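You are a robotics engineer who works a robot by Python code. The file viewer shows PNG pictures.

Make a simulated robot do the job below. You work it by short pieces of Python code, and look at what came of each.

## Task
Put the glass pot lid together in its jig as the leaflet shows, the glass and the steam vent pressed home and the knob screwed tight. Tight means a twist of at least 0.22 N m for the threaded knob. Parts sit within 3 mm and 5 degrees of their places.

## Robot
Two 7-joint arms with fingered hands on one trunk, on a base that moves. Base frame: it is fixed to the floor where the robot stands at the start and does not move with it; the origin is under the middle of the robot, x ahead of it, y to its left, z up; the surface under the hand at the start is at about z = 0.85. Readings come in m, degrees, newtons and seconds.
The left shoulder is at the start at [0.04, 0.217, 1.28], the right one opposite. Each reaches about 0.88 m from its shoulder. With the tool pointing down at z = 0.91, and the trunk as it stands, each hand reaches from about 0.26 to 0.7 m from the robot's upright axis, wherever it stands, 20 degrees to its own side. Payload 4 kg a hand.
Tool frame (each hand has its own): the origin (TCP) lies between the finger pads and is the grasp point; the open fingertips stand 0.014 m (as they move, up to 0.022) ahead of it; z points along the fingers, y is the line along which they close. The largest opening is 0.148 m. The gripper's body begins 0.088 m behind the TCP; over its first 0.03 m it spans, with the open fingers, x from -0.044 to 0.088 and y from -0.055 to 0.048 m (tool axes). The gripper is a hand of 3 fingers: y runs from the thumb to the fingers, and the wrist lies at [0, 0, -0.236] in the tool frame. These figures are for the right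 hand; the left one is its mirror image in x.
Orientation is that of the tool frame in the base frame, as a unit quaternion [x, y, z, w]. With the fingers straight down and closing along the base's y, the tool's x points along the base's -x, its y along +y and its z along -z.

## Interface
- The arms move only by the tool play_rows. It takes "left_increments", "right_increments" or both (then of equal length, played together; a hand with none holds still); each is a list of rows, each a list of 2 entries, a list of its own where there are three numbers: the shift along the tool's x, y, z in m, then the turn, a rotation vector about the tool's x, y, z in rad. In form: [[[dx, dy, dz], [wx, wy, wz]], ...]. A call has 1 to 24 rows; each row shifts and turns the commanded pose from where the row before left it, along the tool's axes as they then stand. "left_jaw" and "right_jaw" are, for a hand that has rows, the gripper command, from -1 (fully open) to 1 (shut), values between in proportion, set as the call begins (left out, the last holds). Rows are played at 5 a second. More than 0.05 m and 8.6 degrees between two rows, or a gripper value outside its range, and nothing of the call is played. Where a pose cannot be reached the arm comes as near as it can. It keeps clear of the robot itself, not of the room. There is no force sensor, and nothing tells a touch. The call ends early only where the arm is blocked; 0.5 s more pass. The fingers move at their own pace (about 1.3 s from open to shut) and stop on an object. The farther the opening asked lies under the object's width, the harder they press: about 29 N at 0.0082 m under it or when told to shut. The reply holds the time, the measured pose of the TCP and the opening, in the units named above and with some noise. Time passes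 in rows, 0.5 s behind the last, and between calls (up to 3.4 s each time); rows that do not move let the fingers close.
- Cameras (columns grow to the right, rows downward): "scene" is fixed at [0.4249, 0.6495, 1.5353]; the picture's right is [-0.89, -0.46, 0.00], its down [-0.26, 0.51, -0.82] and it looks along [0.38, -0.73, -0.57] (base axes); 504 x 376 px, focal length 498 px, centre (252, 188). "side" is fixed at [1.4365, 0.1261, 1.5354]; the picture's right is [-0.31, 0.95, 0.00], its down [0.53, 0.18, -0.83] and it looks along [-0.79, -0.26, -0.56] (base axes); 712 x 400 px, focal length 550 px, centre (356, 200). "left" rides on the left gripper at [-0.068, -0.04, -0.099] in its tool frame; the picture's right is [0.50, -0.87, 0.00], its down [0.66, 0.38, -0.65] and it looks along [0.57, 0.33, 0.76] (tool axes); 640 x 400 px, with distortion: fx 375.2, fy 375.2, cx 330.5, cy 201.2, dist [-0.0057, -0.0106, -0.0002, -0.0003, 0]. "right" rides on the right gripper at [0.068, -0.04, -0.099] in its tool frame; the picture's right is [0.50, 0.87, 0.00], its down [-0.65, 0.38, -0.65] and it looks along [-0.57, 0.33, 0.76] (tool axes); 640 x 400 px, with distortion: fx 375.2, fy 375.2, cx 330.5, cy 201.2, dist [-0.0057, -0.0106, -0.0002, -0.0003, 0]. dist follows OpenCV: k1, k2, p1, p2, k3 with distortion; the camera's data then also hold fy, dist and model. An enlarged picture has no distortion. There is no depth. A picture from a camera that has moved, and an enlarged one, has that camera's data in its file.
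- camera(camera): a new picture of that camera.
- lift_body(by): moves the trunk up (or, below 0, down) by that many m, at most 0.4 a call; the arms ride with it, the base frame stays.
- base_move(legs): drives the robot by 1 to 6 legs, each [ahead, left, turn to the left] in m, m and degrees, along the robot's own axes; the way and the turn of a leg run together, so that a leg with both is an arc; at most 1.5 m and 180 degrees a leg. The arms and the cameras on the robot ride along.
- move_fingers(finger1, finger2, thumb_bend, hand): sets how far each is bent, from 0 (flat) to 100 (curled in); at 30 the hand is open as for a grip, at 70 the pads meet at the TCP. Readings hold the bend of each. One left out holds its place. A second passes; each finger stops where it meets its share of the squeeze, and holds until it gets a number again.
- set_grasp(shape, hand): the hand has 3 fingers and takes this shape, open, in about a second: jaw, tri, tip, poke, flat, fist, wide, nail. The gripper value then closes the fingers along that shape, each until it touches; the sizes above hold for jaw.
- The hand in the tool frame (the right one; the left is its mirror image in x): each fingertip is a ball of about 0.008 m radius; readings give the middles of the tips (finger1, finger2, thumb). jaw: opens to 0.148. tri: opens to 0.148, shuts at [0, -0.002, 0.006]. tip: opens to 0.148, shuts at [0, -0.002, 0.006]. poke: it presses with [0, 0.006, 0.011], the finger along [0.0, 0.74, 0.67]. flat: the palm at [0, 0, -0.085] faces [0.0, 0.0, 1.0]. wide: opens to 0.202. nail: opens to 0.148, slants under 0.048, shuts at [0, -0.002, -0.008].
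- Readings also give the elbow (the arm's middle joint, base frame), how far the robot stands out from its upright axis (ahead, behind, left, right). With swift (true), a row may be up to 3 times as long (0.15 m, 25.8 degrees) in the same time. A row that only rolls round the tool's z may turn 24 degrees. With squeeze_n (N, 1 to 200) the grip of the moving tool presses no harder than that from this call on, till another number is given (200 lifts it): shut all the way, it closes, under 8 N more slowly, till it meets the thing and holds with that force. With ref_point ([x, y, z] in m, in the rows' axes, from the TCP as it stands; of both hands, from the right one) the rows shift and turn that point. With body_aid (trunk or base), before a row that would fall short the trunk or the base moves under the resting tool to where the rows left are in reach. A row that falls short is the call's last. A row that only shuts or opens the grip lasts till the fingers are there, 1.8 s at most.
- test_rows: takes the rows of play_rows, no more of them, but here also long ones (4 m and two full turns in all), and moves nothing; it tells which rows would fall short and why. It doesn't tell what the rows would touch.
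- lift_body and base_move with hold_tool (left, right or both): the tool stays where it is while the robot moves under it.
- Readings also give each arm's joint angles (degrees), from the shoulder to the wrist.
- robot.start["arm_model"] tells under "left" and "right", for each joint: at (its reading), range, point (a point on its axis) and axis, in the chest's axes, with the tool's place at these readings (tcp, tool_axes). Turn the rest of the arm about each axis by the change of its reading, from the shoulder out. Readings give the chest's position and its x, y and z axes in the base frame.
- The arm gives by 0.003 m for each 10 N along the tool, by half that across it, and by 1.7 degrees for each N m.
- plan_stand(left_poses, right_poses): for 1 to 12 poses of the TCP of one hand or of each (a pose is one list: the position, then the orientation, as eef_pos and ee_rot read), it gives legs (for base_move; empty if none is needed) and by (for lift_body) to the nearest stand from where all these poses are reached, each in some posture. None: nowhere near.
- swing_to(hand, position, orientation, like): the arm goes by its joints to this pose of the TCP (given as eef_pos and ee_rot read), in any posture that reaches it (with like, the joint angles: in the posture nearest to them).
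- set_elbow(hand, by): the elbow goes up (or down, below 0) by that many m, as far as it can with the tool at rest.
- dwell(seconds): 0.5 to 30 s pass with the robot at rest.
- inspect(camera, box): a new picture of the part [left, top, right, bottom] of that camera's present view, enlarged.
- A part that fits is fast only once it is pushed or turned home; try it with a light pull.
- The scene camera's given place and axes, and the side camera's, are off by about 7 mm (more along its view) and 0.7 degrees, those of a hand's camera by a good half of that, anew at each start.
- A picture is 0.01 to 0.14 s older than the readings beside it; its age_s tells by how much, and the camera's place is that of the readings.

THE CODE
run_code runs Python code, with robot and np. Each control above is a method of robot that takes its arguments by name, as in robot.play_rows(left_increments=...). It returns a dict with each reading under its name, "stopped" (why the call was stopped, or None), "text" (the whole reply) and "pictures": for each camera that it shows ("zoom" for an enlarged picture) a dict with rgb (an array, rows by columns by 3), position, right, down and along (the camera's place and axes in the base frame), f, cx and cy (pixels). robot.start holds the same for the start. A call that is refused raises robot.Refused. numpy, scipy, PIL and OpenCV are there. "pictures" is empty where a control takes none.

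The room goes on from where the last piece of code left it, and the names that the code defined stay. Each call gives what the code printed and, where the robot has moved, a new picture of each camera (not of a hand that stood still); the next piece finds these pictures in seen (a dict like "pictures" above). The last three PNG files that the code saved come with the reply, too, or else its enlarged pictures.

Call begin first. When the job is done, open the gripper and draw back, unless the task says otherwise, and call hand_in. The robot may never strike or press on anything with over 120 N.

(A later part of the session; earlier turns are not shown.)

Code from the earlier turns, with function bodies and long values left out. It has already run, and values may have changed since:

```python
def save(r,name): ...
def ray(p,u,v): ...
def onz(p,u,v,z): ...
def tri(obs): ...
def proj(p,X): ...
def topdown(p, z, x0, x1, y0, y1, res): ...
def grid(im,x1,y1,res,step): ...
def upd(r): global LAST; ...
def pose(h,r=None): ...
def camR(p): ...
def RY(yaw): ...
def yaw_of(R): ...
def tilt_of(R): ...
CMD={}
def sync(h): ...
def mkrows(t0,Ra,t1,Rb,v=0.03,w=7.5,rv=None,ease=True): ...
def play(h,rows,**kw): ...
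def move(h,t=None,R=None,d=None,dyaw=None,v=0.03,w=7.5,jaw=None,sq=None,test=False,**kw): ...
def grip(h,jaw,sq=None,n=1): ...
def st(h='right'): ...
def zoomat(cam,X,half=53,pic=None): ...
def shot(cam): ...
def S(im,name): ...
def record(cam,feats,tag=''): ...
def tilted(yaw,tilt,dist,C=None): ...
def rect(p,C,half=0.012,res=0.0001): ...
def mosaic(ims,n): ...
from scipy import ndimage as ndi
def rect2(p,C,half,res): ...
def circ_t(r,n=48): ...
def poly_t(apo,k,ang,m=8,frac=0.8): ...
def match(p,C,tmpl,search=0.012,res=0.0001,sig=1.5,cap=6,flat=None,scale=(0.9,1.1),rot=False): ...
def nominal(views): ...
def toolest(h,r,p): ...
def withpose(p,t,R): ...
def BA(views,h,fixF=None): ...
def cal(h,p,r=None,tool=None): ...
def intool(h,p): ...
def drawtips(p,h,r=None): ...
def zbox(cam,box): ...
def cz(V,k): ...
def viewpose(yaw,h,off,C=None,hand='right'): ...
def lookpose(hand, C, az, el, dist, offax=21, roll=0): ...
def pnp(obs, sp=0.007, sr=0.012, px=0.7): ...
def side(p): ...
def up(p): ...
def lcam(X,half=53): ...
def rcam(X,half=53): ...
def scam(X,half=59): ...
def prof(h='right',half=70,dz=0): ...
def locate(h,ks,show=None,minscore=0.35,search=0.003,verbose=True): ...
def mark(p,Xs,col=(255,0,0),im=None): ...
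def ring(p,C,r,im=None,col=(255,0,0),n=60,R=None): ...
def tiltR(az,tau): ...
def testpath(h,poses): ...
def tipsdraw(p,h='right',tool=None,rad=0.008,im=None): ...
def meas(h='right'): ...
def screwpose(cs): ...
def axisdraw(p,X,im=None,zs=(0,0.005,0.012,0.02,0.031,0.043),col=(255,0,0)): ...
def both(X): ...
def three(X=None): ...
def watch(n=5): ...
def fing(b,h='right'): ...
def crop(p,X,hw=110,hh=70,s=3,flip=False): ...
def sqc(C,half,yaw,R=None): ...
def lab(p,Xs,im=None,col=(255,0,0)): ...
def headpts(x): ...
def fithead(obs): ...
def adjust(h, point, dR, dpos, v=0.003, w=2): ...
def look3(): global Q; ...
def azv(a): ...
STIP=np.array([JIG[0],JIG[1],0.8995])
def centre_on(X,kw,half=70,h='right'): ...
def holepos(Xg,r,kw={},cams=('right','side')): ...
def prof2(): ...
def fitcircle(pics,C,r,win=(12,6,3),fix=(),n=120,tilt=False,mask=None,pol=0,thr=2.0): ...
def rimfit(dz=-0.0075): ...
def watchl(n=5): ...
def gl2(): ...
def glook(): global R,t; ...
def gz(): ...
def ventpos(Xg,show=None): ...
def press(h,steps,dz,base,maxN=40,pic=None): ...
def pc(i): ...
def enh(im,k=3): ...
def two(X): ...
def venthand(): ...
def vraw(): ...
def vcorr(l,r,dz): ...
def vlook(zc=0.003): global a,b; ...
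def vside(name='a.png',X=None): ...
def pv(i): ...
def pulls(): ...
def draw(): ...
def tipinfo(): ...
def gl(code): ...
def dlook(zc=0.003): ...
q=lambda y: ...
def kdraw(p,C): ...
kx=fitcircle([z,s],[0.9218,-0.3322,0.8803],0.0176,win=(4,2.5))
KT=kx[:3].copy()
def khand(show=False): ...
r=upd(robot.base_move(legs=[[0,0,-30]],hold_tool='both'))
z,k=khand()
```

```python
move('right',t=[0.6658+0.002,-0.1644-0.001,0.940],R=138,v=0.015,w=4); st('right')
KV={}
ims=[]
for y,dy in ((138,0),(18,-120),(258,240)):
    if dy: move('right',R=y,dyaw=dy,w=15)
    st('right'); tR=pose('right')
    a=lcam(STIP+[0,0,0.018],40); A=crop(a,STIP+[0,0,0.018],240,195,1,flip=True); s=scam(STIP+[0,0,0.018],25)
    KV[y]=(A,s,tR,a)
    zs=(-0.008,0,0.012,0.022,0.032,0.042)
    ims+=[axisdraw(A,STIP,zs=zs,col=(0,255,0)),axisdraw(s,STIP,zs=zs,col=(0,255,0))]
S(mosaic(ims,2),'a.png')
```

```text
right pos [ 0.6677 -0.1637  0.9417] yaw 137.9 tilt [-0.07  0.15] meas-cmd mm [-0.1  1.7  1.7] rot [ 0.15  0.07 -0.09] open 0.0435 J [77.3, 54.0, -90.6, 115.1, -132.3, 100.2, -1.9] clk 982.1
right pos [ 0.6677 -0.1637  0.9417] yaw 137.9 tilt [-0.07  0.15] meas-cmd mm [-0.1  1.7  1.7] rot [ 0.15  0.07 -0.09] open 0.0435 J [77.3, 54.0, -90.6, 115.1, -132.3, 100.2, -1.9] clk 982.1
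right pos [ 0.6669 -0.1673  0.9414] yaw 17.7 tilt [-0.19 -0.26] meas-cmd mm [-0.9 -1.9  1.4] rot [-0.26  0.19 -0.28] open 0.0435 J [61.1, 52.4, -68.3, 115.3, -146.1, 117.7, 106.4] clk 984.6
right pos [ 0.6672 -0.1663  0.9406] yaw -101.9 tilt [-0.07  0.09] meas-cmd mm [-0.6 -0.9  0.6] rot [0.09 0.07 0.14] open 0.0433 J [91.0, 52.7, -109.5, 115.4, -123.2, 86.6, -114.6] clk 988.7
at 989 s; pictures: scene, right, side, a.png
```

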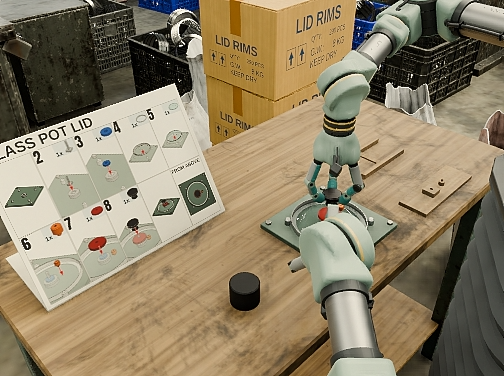

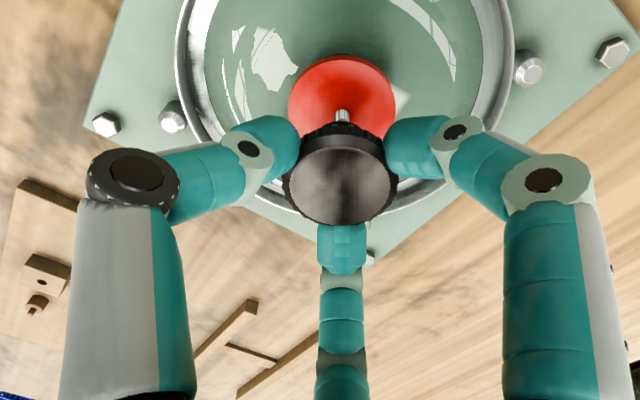

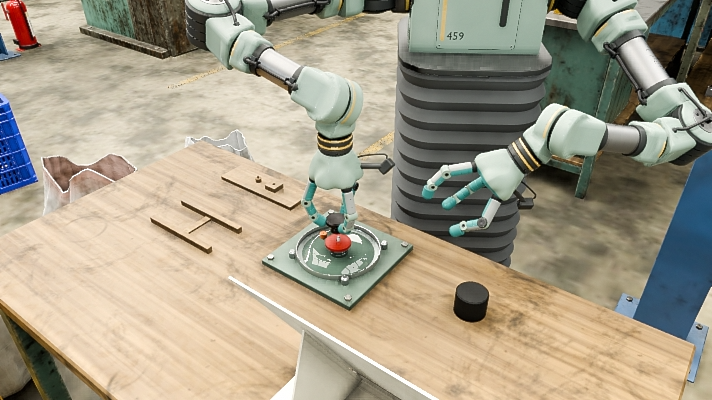

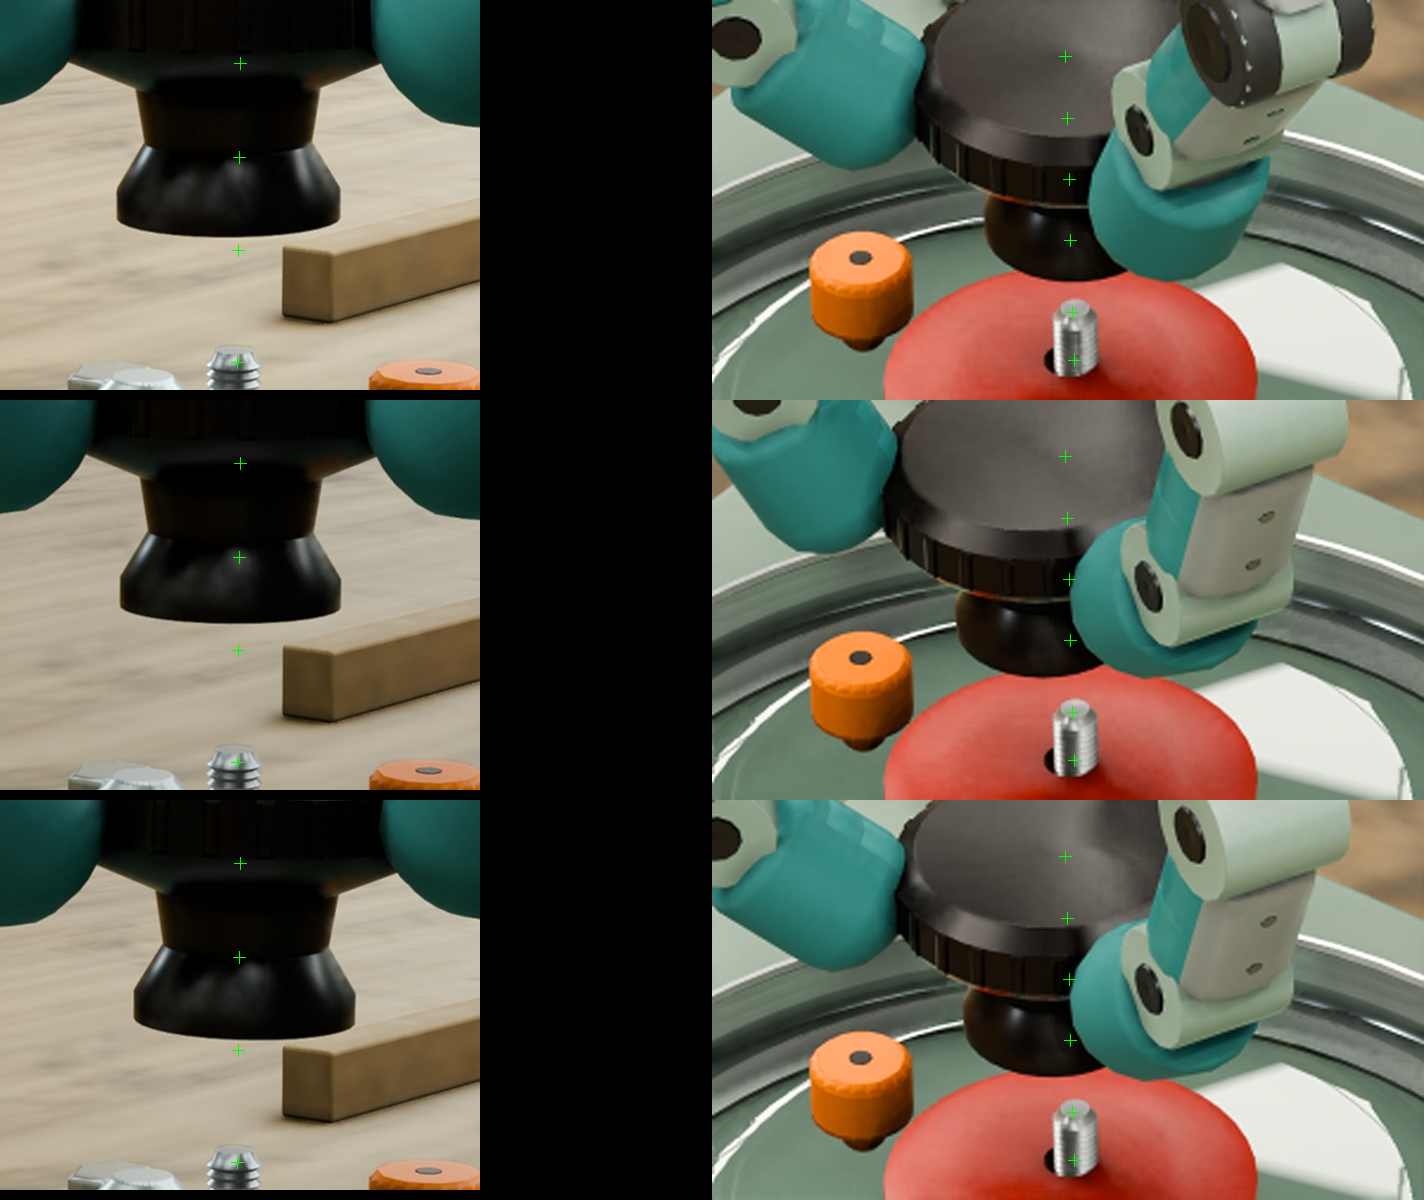

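```python
def footL(zc):
    # lateral place of the knob's foot in the left camera, mm along L from STIP; and z of its lower edge
    a=lcam(STIP+[0,0,zc],40); A=crop(a,STIP+[0,0,zc],240,195,1,flip=True)
    g=A['rgb'].astype(float).max(2); dark=ndi.binary_opening(g<70,iterations=2)
    u0=int(proj(A,STIP+[0,0,zc])[0][0]); col=np.where(dark[:,u0-25:u0+25].mean(1)>0.8)[0]
    # lowest dark row of first run
    runs=np.split(col,np.where(np.diff(col)>45)[0]+1); vb=runs[0][-1]
    row=ndi.binary_closing(dark[vb-30:vb-22].mean(0)>0.5,iterations=12); lab,n=ndi.label(row); idx=np.where(lab==lab[u0])[0]
    uc=(idx[0]+idx[-1])/2; sc=A['f']/np.linalg.norm(STIP+[0,0,zc]-A['position'])/1000
    return -(uc-proj(A,STIP+[0,0,zc])[0][0])/sc,(idx[-1]-idx[0])/sc,A
CAL=[]
move('right',R=288,dyaw=30,w=15)
for y in range(288,-60,-30):
    if y!=288: move('right',R=y,dyaw=-30,w=7.5)
    t,R=meas('right'); l,wd,A=footL(0.018)
    CAL.append([y,*((t-CMD['right'][0])*1000),l,wd]); print(np.round(CAL[-1],2),LAST['right_joint angles'],LAST['chest position'][2])
CAL=np.array(CAL)
```

```text
[288.    -2.79  -0.7    0.25  -0.92  23.56] [93.9, 52.2, -113.6, 115.4, -120.9, 83.4, -142.8] 1.2691
[258.    -1.39   0.18  -1.06  -0.76  23.67] [90.6, 52.9, -109.1, 115.4, -123.2, 86.5, -114.8] 1.2691
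[228.    -1.49   0.21  -0.95  -1.19  23.67] [87.3, 53.5, -104.4, 115.2, -125.3, 90.2, -86.7] 1.2691
[198.    -1.81  -0.36   1.42  -1.36  23.77] [83.8, 53.9, -99.6, 115.2, -127.7, 93.8, -58.6] 1.2691
[168.    -1.3   -1.81   0.64  -0.92  23.55] [81.6, 54.0, -96.6, 115.4, -129.8, 96.4, -29.7] 1.2689
[138.    -2.15  -0.51  -0.23  -0.49  23.77] [77.5, 54.3, -91.1, 115.6, -132.3, 99.8, -1.6] 1.2689
[108.    -1.83  -0.94   0.21   0.49  23.77] [73.7, 54.2, -85.8, 115.3, -135.0, 103.7, 25.6] 1.2689
[78.   -1.18 -0.85  1.49  0.98 23.67] [69.7, 54.0, -80.1, 115.3, -138.1, 107.9, 53.1] 1.2689
[48.   -1.47 -0.52 -0.2   1.19 23.66] [65.2, 53.4, -74.3, 115.5, -141.8, 112.0, 80.2] 1.2689
[18.   -1.11 -0.26  0.33  1.14 23.77] [61.1, 52.5, -68.5, 115.3, -145.8, 117.0, 106.3] 1.2689
[-12.    -1.98  -0.72   0.39   0.16  23.56] [56.8, 51.2, -62.5, 115.2, -150.3, 122.5, 132.1] 1.2689
[-42.    -1.98  -0.49  -0.88  -0.38  23.56] [52.5, 49.7, -56.4, 115.3, -155.9, 128.3, 157.3] 1.2689
at 1018 s; pictures: scene, right, side, 2091_zoom.png, 2096_zoom.png, 2101_zoom.png
```

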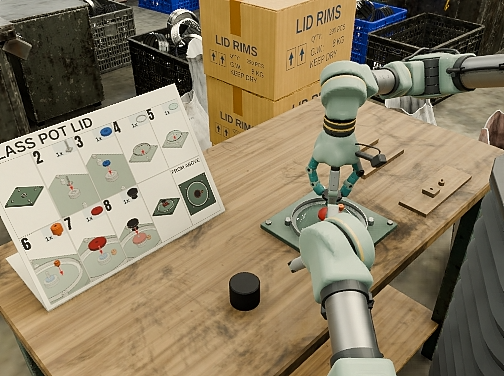

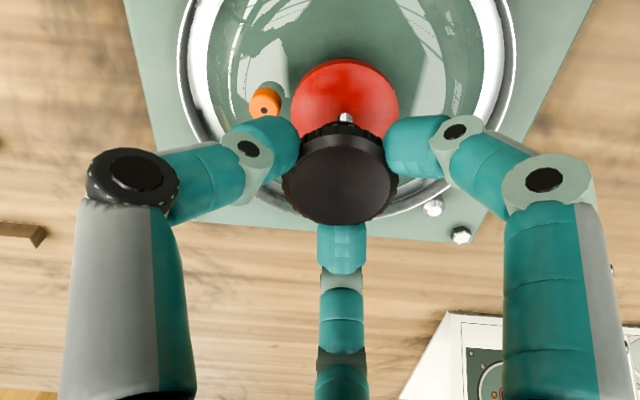

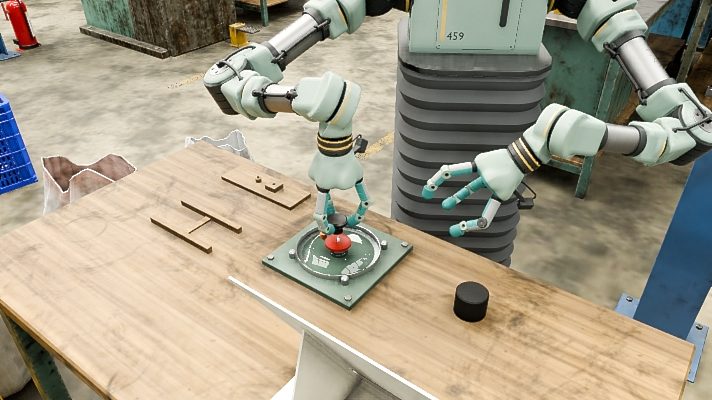

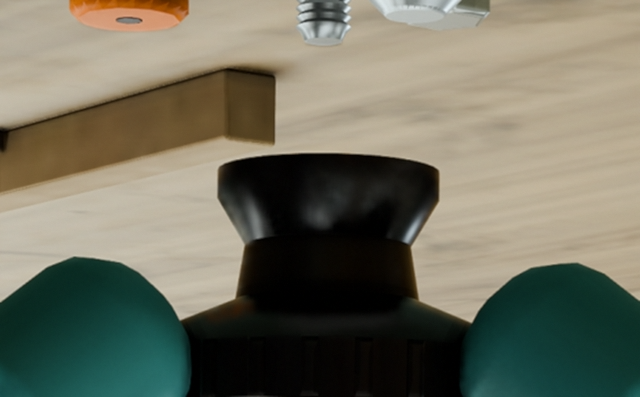

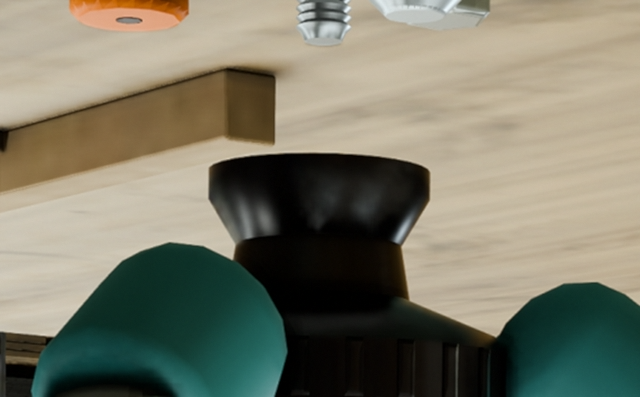

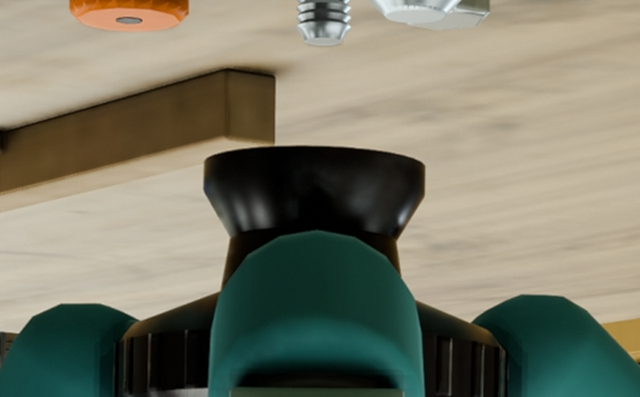

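```python
KOFF=np.array([-0.00085,-0.0009,0]); KAX=np.array([0.6678,-0.1635]); KS={'psi':-42.0,'z':CMD['right'][0][2]}
def kpose(psi,z): 
    R=RY(psi); return np.array([KAX[0],KAX[1],z])-R.apply(KOFF),R
def kmove(psi=None,z=None,w=7.5,v=0.002,**kw):
    p0,z0=KS['psi'],KS['z']; psi=p0 if psi is None else psi; z=z0 if z is None else z
    n=max(1,int(np.ceil(abs(psi-p0)/w-1e-6)),int(np.ceil(abs(z-z0)/v-1e-6)))
    ta,Ra=CMD['right']; rows=[]
    for i in range(1,n+1):
        tb,Rb=kpose(p0+(psi-p0)*i/n,z0+(z-z0)*i/n)
        rows.append([list(map(float,Ra.inv().apply(tb-ta))),list(map(float,(Ra.inv()*Rb).as_rotvec()))]); ta,Ra=tb,Rb
    KS['psi'],KS['z']=psi,z
    return play('right',rows,**kw)
kmove(273,w=8); kmove(258,z=0.931); st('right')
def klook(zc=0.008):
    a=lcam(STIP+[0,0,zc],32); A=crop(a,STIP+[0,0,zc],300,195,1,flip=True); s=scam(STIP+[0,0,zc],22)
    zs=(-0.008,0,0.004,0.012,0.022)
    im=mosaic([axisdraw(A,STIP,zs=zs,col=(0,255,0)),axisdraw(s,STIP,zs=zs,col=(0,255,0))],2); return im
S(klook(),'a.png')
```

```text
right pos [ 0.6676 -0.1635  0.932 ] yaw -102.1 tilt [-0.41 -0.04] meas-cmd mm [-1.3 -0.6  1. ] rot [-0.04  0.41 -0.09] open 0.0432 J [89.7, 52.1, -109.5, 114.5, -123.5, 85.7, -114.0] clk 1029.2
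at 1029 s; pictures: scene, right, side, a.png
```

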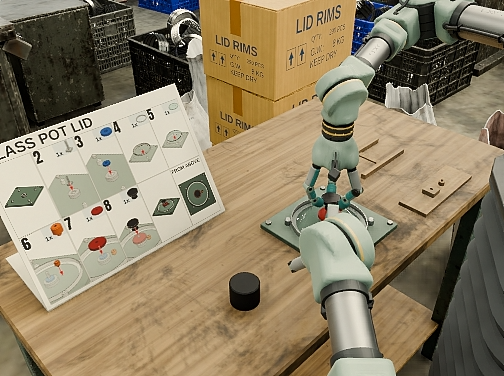

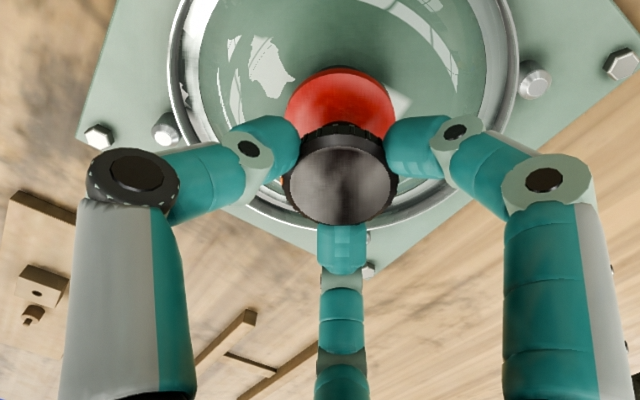

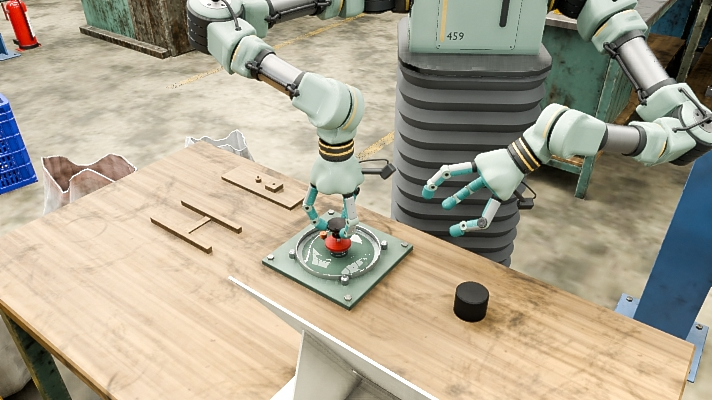

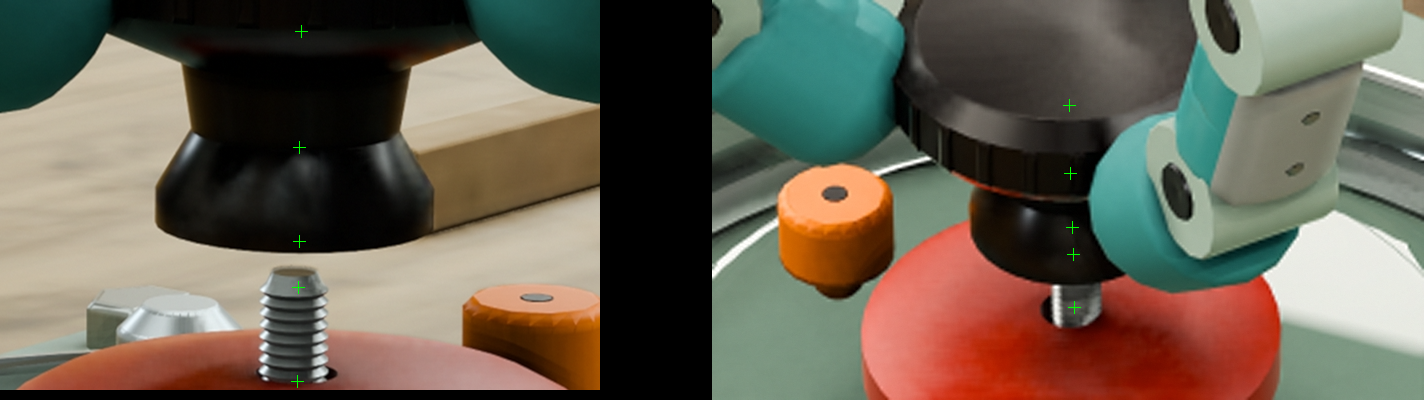

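```python
KAX+=np.array([-0.0001,0.0003])
base=np.array([-1.6,-0.55,0.5])/1000
def kstat(tag=''):
    t,R=pose('right'); df=(t-CMD['right'][0]-base)*1000
    dy=np.degrees((R*CMD['right'][1].inv()).as_rotvec())
    F=np.array(LAST['right_fingertips'])*1000
    az=np.degrees(np.arctan2(F[:,1]-F[:,1].mean(),F[:,0]-F[:,0].mean()))
    print(tag,'psi',KS['psi'],'zc',round(KS['z'],4),'z',round(t[2],4),'give',df.round(1),'rot',dy.round(2),'tipz',F[:,2],'tip az',round(float(np.mean(az-[30,150,-90])),1),'open',LAST['right_opening'])
ims=[]
def kpic(zc=0.002):
    a=lcam(STIP+[0,0,zc],32); A=crop(a,STIP+[0,0,zc],200,170,1,flip=True); ims.append(axisdraw(A,STIP,zs=(-0.008,-0.004,0,0.004,0.008),col=(0,255,0)))
kmove(z=0.928); kstat()
for i in range(4):
    kmove(z=KS['z']-0.0015); kstat(); kpic()
    if (pose('right')[0]-CMD['right'][0]-base)[2]>0.0025: break
S(mosaic(ims,4),'a.png')
```

```text
psi 258 zc 0.928 z 0.9276 give [ 1.4  0.9 -0.9] rot [-0.06  0.25 -0.09] tipz [4.6 4.3 3.7] tip az 0.3 open 0.0432
 psi 258 zc 0.9265 z 0.9274 give [ 0.2 -0.6  0.4] rot [-0.06  0.25 -0.09] tipz [4.6 4.3 3.7] tip az 0.3 open 0.0433
 psi 258 zc 0.925 z 0.9242 give [-0.4  0.6 -1.3] rot [-0.06  0.25 -0.09] tipz [4.6 4.3 3.7] tip az 0.3 open 0.0433
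 psi 258 zc 0.9235 z 0.9239 give [ 0.1  0.8 -0.1] rot [-0.06  0.25 -0.09] tipz [4.6 4.3 3.7] tip az 0.3 open 0.0433
 psi 258 zc 0.922 z 0.9214 give [ 0.9 -0.6 -1.1] rot [-0.04  0.41 -0.09] tipz [4.6 4.3 3.7] tip az 0.3 open 0.0433
at 1034 s; pictures: scene, right, side, a.png
```

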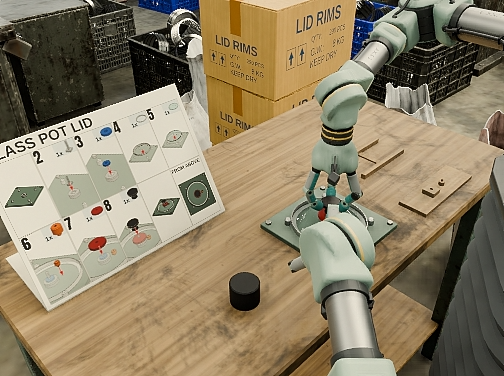

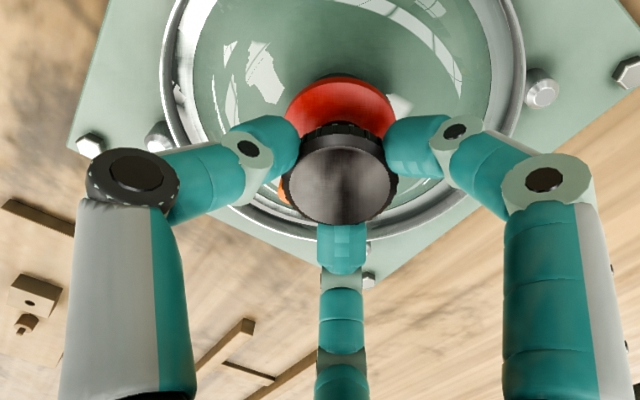

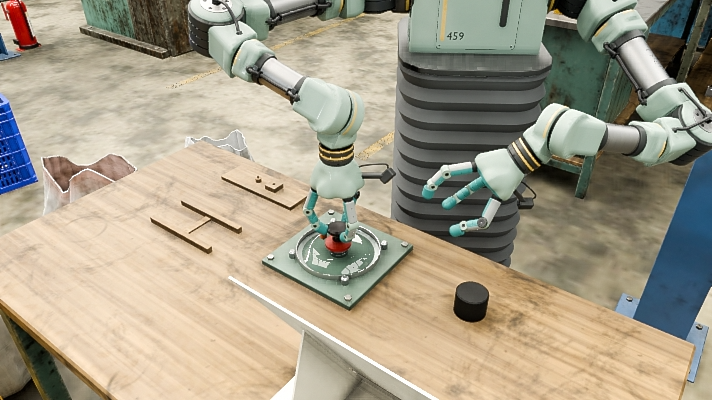

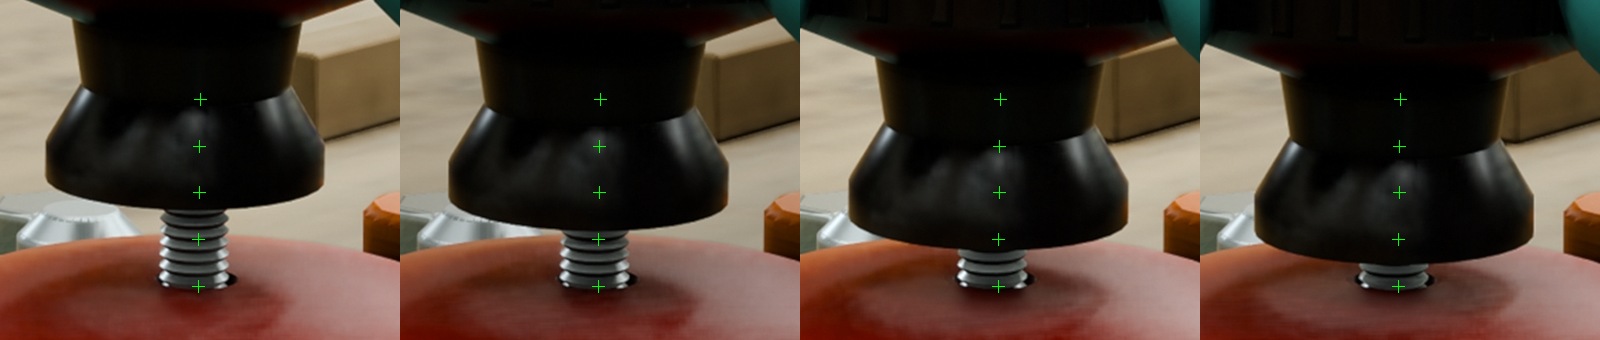

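```python
def kmeas(zc=0.002):
    # foot's lower front edge against the screw/disc in the left camera
    a=lcam(STIP+[0,0,zc],32); A=crop(a,STIP+[0,0,zc],200,170,1,flip=True)
    return A
ims=[]
for i in range(4):
    kmove(z=KS['z']-0.001); kstat(); kpic()
    if (pose('right')[0]-CMD['right'][0]-base)[2]>0.002: break
S(mosaic(ims,4),'a.png')
```

```text
psi 258 zc 0.921 z 0.9212 give [ 0.8 -0.5 -0.3] rot [-0.04  0.41 -0.09] tipz [4.6 4.3 3.7] tip az 0.3 open 0.0433
 psi 258 zc 0.92 z 0.921 give [ 0.7 -0.3  0.5] rot [-0.06  0.25 -0.09] tipz [4.6 4.3 3.7] tip az 0.3 open 0.0436
 psi 258 zc 0.919 z 0.921 give [ 0.8 -0.3  1.5] rot [-0.04  0.41 -0.09] tipz [4.6 4.3 3.7] tip az 0.3 open 0.0436
 psi 258 zc 0.918 z 0.923 give [-1.3  0.   4.5] rot [ 0.02  0.16 -0.09] tipz [4.6 4.3 3.7] tip az 0.3 open 0.0436
at 1037 s; pictures: scene, side, a.png
```

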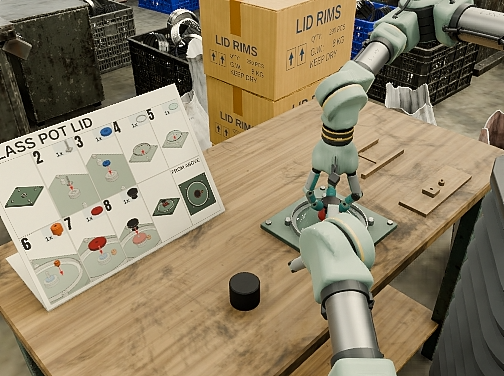

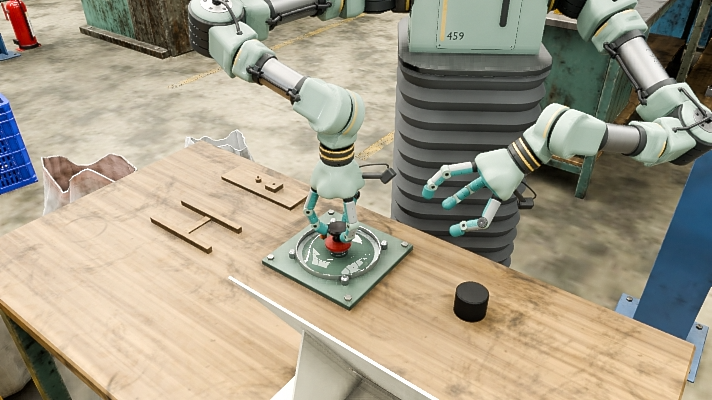

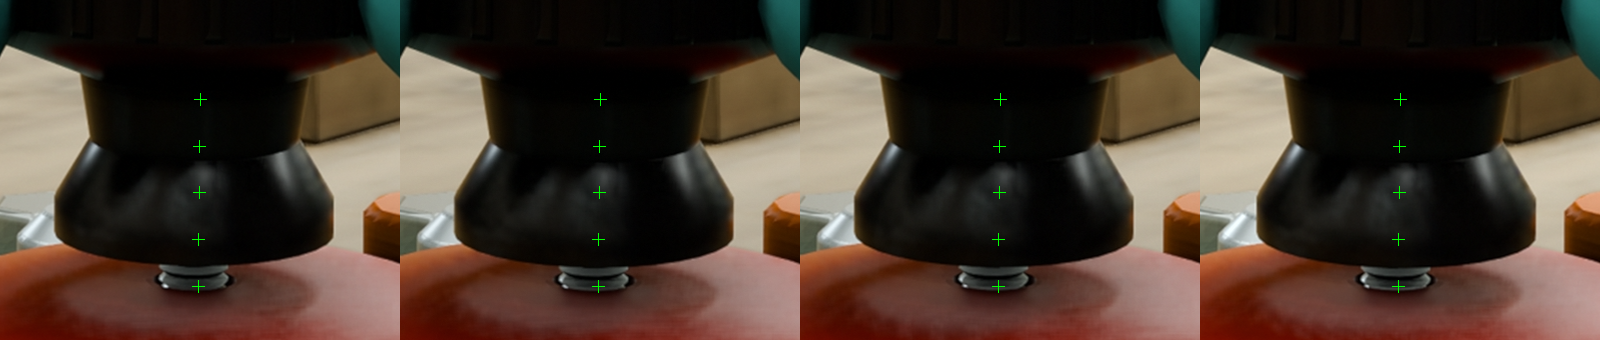

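```python
kmove(z=0.920); ims=[]
for p in (228,198,138,78):
    kmove(p,z=KS['z']-0.0002,w=6); kstat(); kpic()
    lag=np.degrees((pose('right')[1]*CMD['right'][1].inv()).as_rotvec())[2]
    if lag>0.7: break
S(mosaic(ims,4),'a.png')
```

```text
psi 228 zc 0.9198 z 0.9218 give [-0.7  0.8  1.5] rot [-0.2   0.16  0.05] tipz [4.6 4.3 3.7] tip az 0.3 open 0.0436
 psi 198 zc 0.9196 z 0.9217 give [-0.6  1.   1.6] rot [-0.26  0.19 -0.17] tipz [4.6 4.3 3.7] tip az 0.3 open 0.0436
 psi 138 zc 0.9194 z 0.9215 give [0.3 0.1 1.6] rot [0.04 0.11 0.06] tipz [4.6 4.3 3.7] tip az 0.3 open 0.0436
 psi 78 zc 0.9192 z 0.9213 give [0.9 0.2 1.6] rot [ 0.32 -0.03  0.23] tipz [4.6 4.3 3.7] tip az 0.3 open 0.0436
at 1047 s; pictures: scene, right, side, a.png
```

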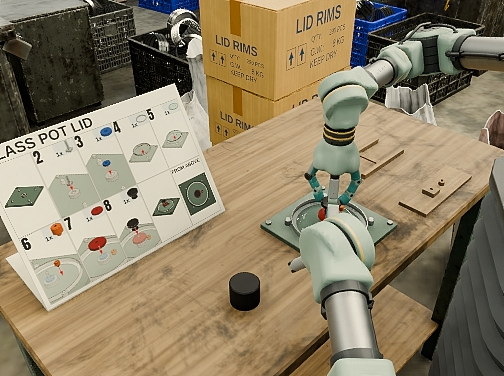

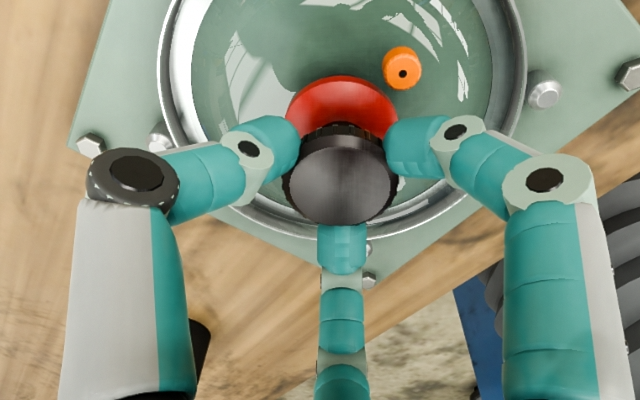

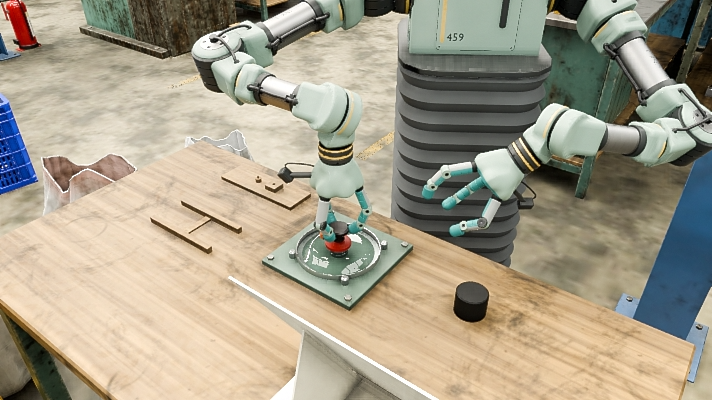

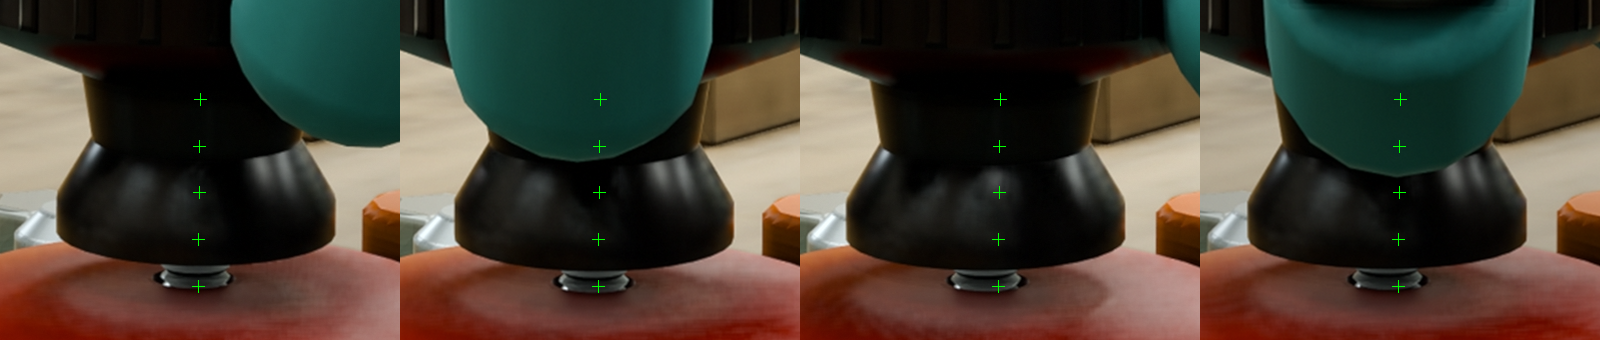

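```python
ims=[]
KAX+=np.array([-0.0003,-0.0001])
for p in (18,-42):
    kmove(p,z=KS['z']-0.0001,w=6); kstat(); kpic()
kmove(z=0.9208); kstat(); kpic()
grip('right',0.30,200); kstat(); kpic()
S(mosaic(ims,4),'a.png')
```

```text
psi 18 zc 0.9191 z 0.9202 give [ 0.3 -1.7  0.6] rot [ 0.04 -0.23 -0.28] tipz [4.6 4.3 3.7] tip az 0.3 open 0.0436
 psi -42 zc 0.919 z 0.922 give [1.5 0.3 2.5] rot [-0.32  0.12  0.06] tipz [4.6 4.3 3.7] tip az 0.3 open 0.0434
 psi -42 zc 0.9208 z 0.9225 give [1.5 0.2 1.2] rot [-0.17  0.19  0.16] tipz [4.6 4.3 3.7] tip az 0.3 open 0.0434
 psi -42 zc 0.9208 z 0.9229 give [-0.2 -1.   1.6] rot [-0.07  0.15  0.06] tipz [4.6 4.6 4.3] tip az -1.0 open 0.05
at 1054 s; pictures: scene, right, side, a.png
```

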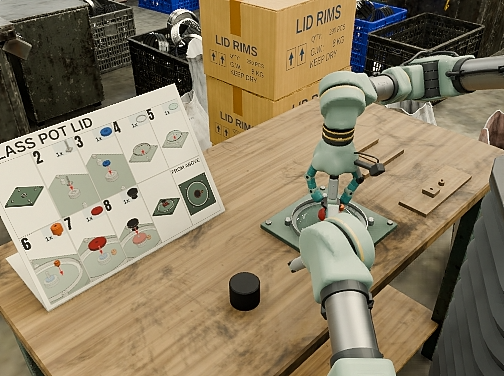

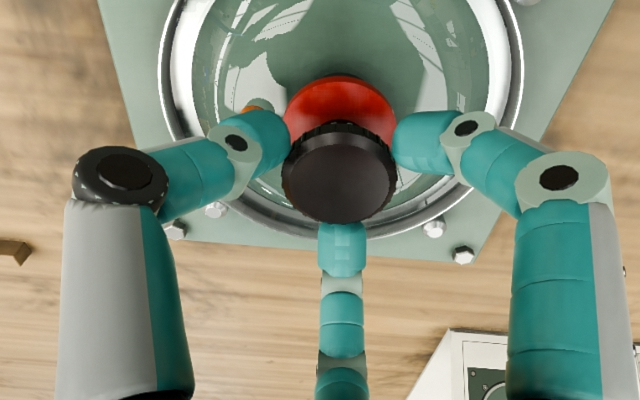

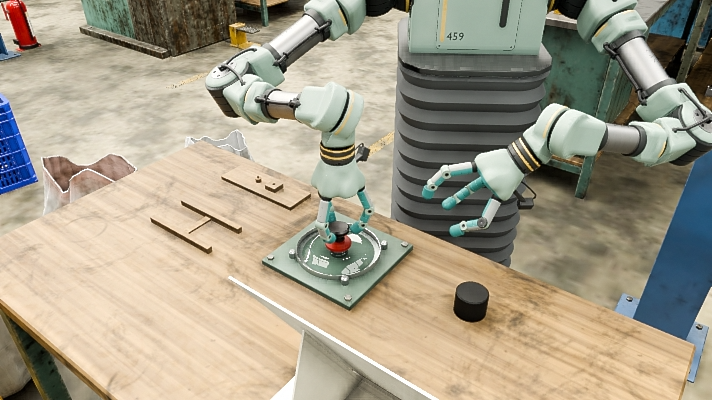

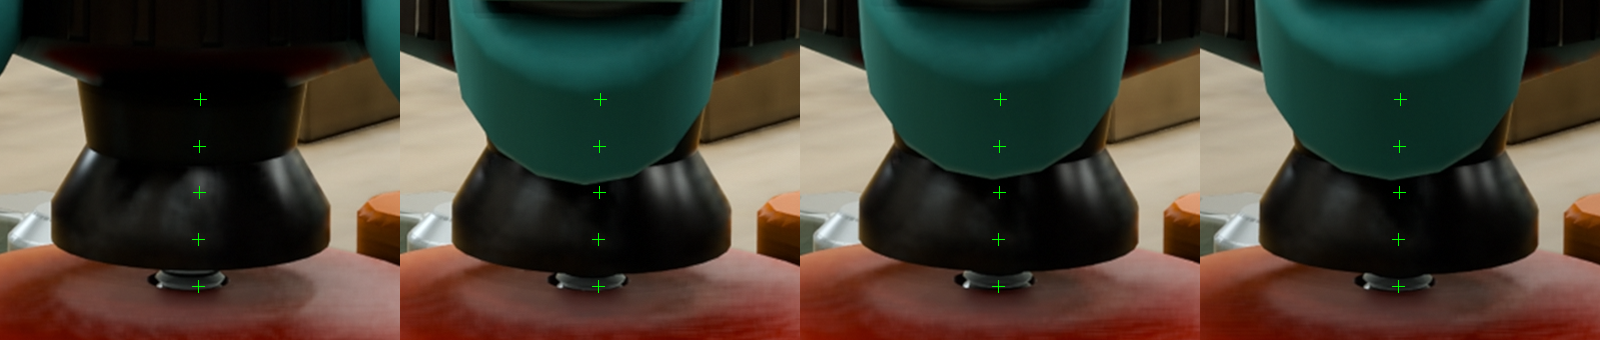

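```python
def kcentre():
    t,R=pose('right'); X=t+R.apply([0,0,-0.001])
    z=rcam(X,110); k=fitcircle([z],X,kx[3],win=(14,7,2.5),fix=(3,)); t,R=z['tool']
    o=R.inv().apply(k[:3]-t); print('  knob top in tool',(o*1000).round(2),'base',((k[:3]-t)*1000).round(2)); return k[:3]-t,z,k
grip('right',0.12,200)
KOFF=np.array([-0.0004,-0.0005,0])
kmove(296,z=0.9205,w=12); kmove(288)
e,z,k=kcentre(); kstat()
S(mosaic([ring(z,k[:3],kx[3]),klook(0.006)],1),'a.png')
```

```text
circle [ 0.6651 -0.164   0.9247  0.0179] tilt [0. 0.] n 97 med res 1.07
  knob top in tool [ 0.07 -1.46 -2.97] base [-1.39 -0.4   2.98]
 psi 288 zc 0.9205 z 0.922 give [ 1.1 -0.5  1. ] rot [0.11 0.35 0.23] tipz [6.3 6.1 5.2] tip az -0.5 open 0.0648
at 1062 s; pictures: scene, right, side, a.png
```

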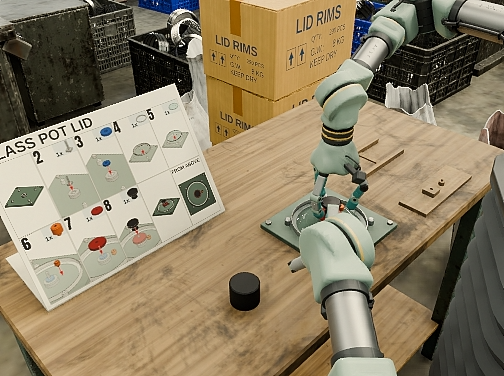

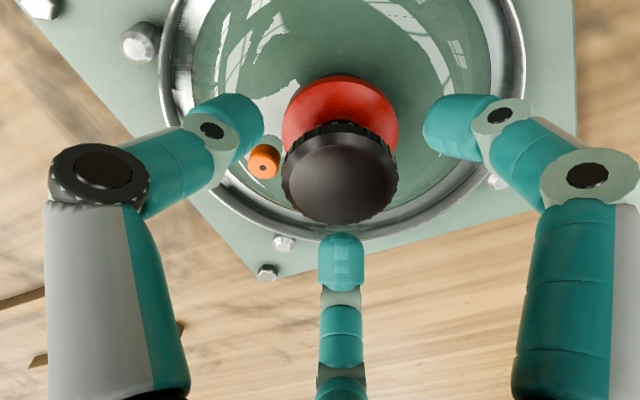

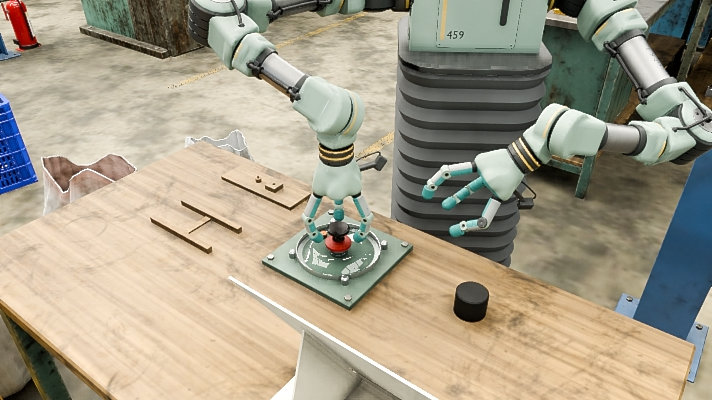

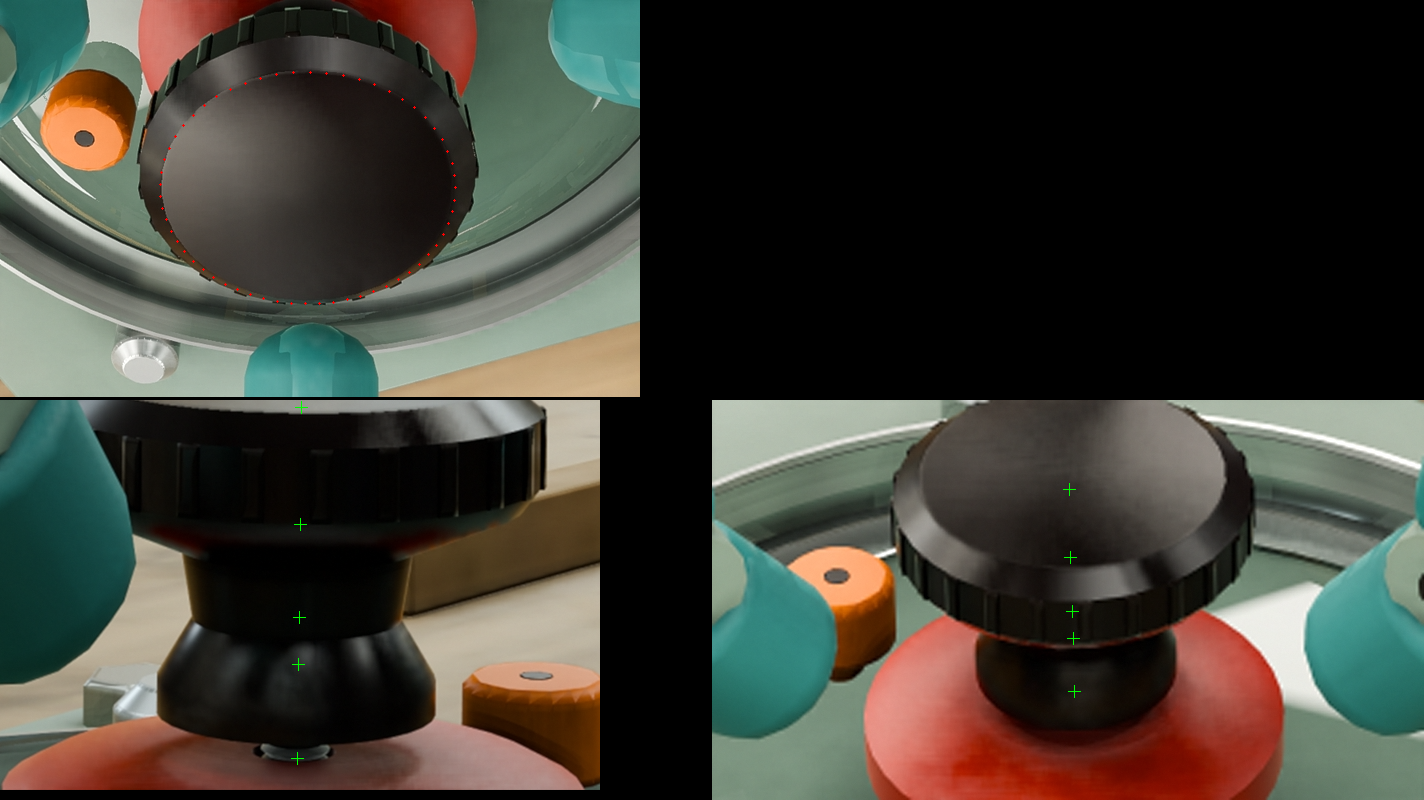

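```python
def lagz(): return float(np.degrees((pose('right')[1]*CMD['right'][1].inv()).as_rotvec())[2])
def stroke(ps,dzpd=0.001/360,stop=0.6):
    for p in ps:
        kmove(p,z=KS['z']-dzpd*(KS['psi']-p),w=6); kstat(); kpic()
        if lagz()>stop: print('lag'); return True
    return False
KOFF=np.array([-0.0004,-0.0007,0]); KAX+=np.array([-0.0003,0])
kmove(z=0.9207)
grip('right',0.44,200); grip('right',0.53,200); kstat()
ims=[]
stroke([258,198,138,78,18,-42])
S(mosaic(ims,3),'a.png')
```

```text
psi 288 zc 0.9207 z 0.9215 give [-0.8 -0.5  0.3] rot [0.11 0.35 0.23] tipz [3.6 4.1 3.9] tip az -0.6 open 0.0422
 psi 258 zc 0.9206 z 0.9226 give [-0.1  0.1  1.5] rot [ 0.12  0.39 -0.18] tipz [3.6 4.1 3.9] tip az -0.6 open 0.0422
 psi 198 zc 0.9204 z 0.9225 give [0.  0.5 1.5] rot [ 0.13 -0.1  -0.05] tipz [3.7 4.1 3.9] tip az 0.3 open 0.0422
 psi 138 zc 0.9203 z 0.9214 give [-0.9 -0.5  0.6] rot [ 0.13 -0.3  -0.31] tipz [4.2 4.1 3.9] tip az -0.3 open 0.0422
 psi 78 zc 0.9201 z 0.9212 give [ 0.6 -1.4  0.6] rot [-0.34 -0.13 -0.02] tipz [4.2 3.6 3.9] tip az -1.1 open 0.0422
 psi 18 zc 0.92 z 0.9224 give [-0.1 -0.1  1.9] rot [-0.47  0.04  0.06] tipz [3.5 4.4 3.9] tip az -0.1 open 0.0422
 psi -42 zc 0.9198 z 0.9219 give [ 0.9 -1.1  1.6] rot [0.12 0.32 0.42] tipz [3.5 4.4 3.9] tip az -0.1 open 0.0424
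at 1079 s; pictures: scene, right, side, a.png
```

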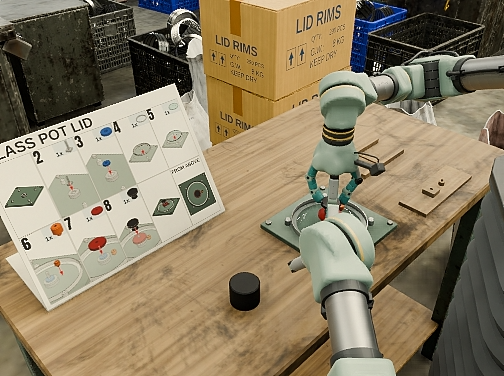

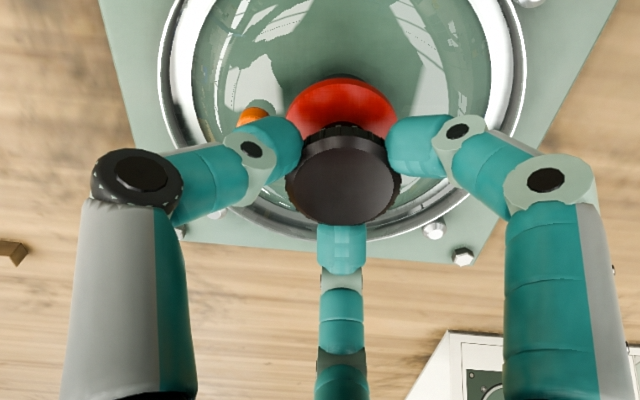

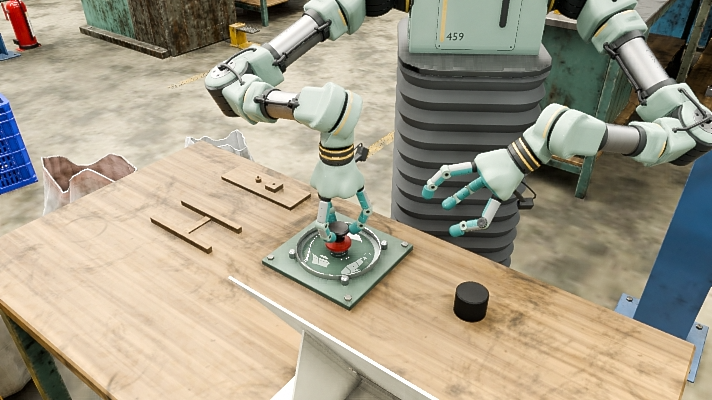

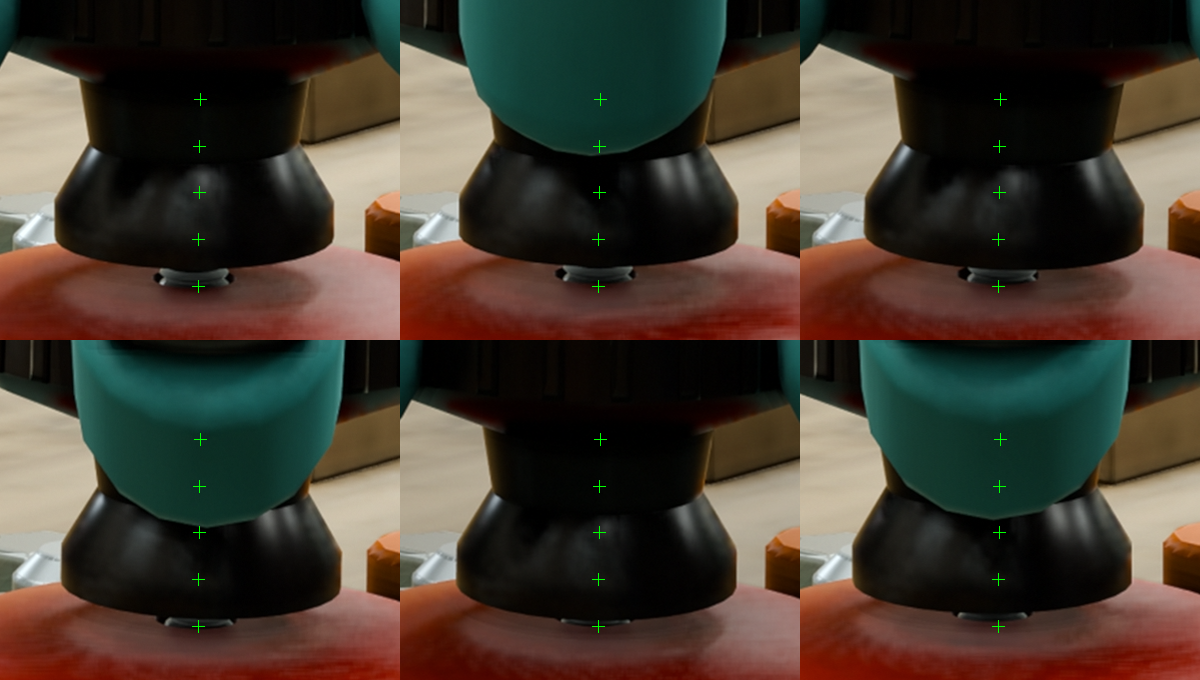

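```python
def rewind(z):
    kmove(z=KS['z']+0.0005)
    grip('right',0.12,200)
    kmove(296,z=z,w=12); kmove(288)
    e,zz,k=kcentre()
    grip('right',0.44,200); grip('right',0.53,200); kstat()
rewind(0.9197)
ims=[]
stroke([258,198,138,78,18,-42])
S(mosaic(ims,3),'a.png')
```

```text
circle [ 0.6643 -0.1646  0.9235  0.0179] tilt [0. 0.] n 99 med res 0.94
  knob top in tool [-0.8  -0.51 -0.66] base [-0.23 -0.92  0.66]
 psi 288 zc 0.9197 z 0.922 give [-0.7 -0.9  1.8] rot [ 0.25 -0.04  0.39] tipz [4.2 3.6 3.3] tip az 0.5 open 0.0431
 psi 258 zc 0.9196 z 0.923 give [0.7 0.9 2.9] rot [0.18 0.14 0.14] tipz [4.2 3.6 3.3] tip az 0.5 open 0.0431
 psi 198 zc 0.9194 z 0.9233 give [-0.5 -0.1  3.4] rot [-0.08 -0.24 -0.05] tipz [3.5 3.6 3.3] tip az 0.2 open 0.0431
 psi 138 zc 0.9193 z 0.9233 give [ 0.1 -0.2  3.5] rot [ 0.11 -0.04  0.16] tipz [3.5 3.6 3.3] tip az 0.4 open 0.0428
 psi 78 zc 0.9191 z 0.9235 give [0.4 0.1 3.9] rot [-0.18 -0.14  0.39] tipz [3.5 3.6 3.3] tip az 0.4 open 0.0428
 psi 18 zc 0.919 z 0.9222 give [-1.1  0.9  2.7] rot [-0.26  0.19  0.3 ] tipz [3.5 3.8 3.3] tip az 0.9 open 0.0428
 psi -42 zc 0.9188 z 0.9219 give [-0.6 -1.4  2.6] rot [-0.17  0.19  0.42] tipz [3.5 4.1 3.3] tip az -0.1 open 0.0428
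at 1106 s; pictures: scene, side, a.png
```

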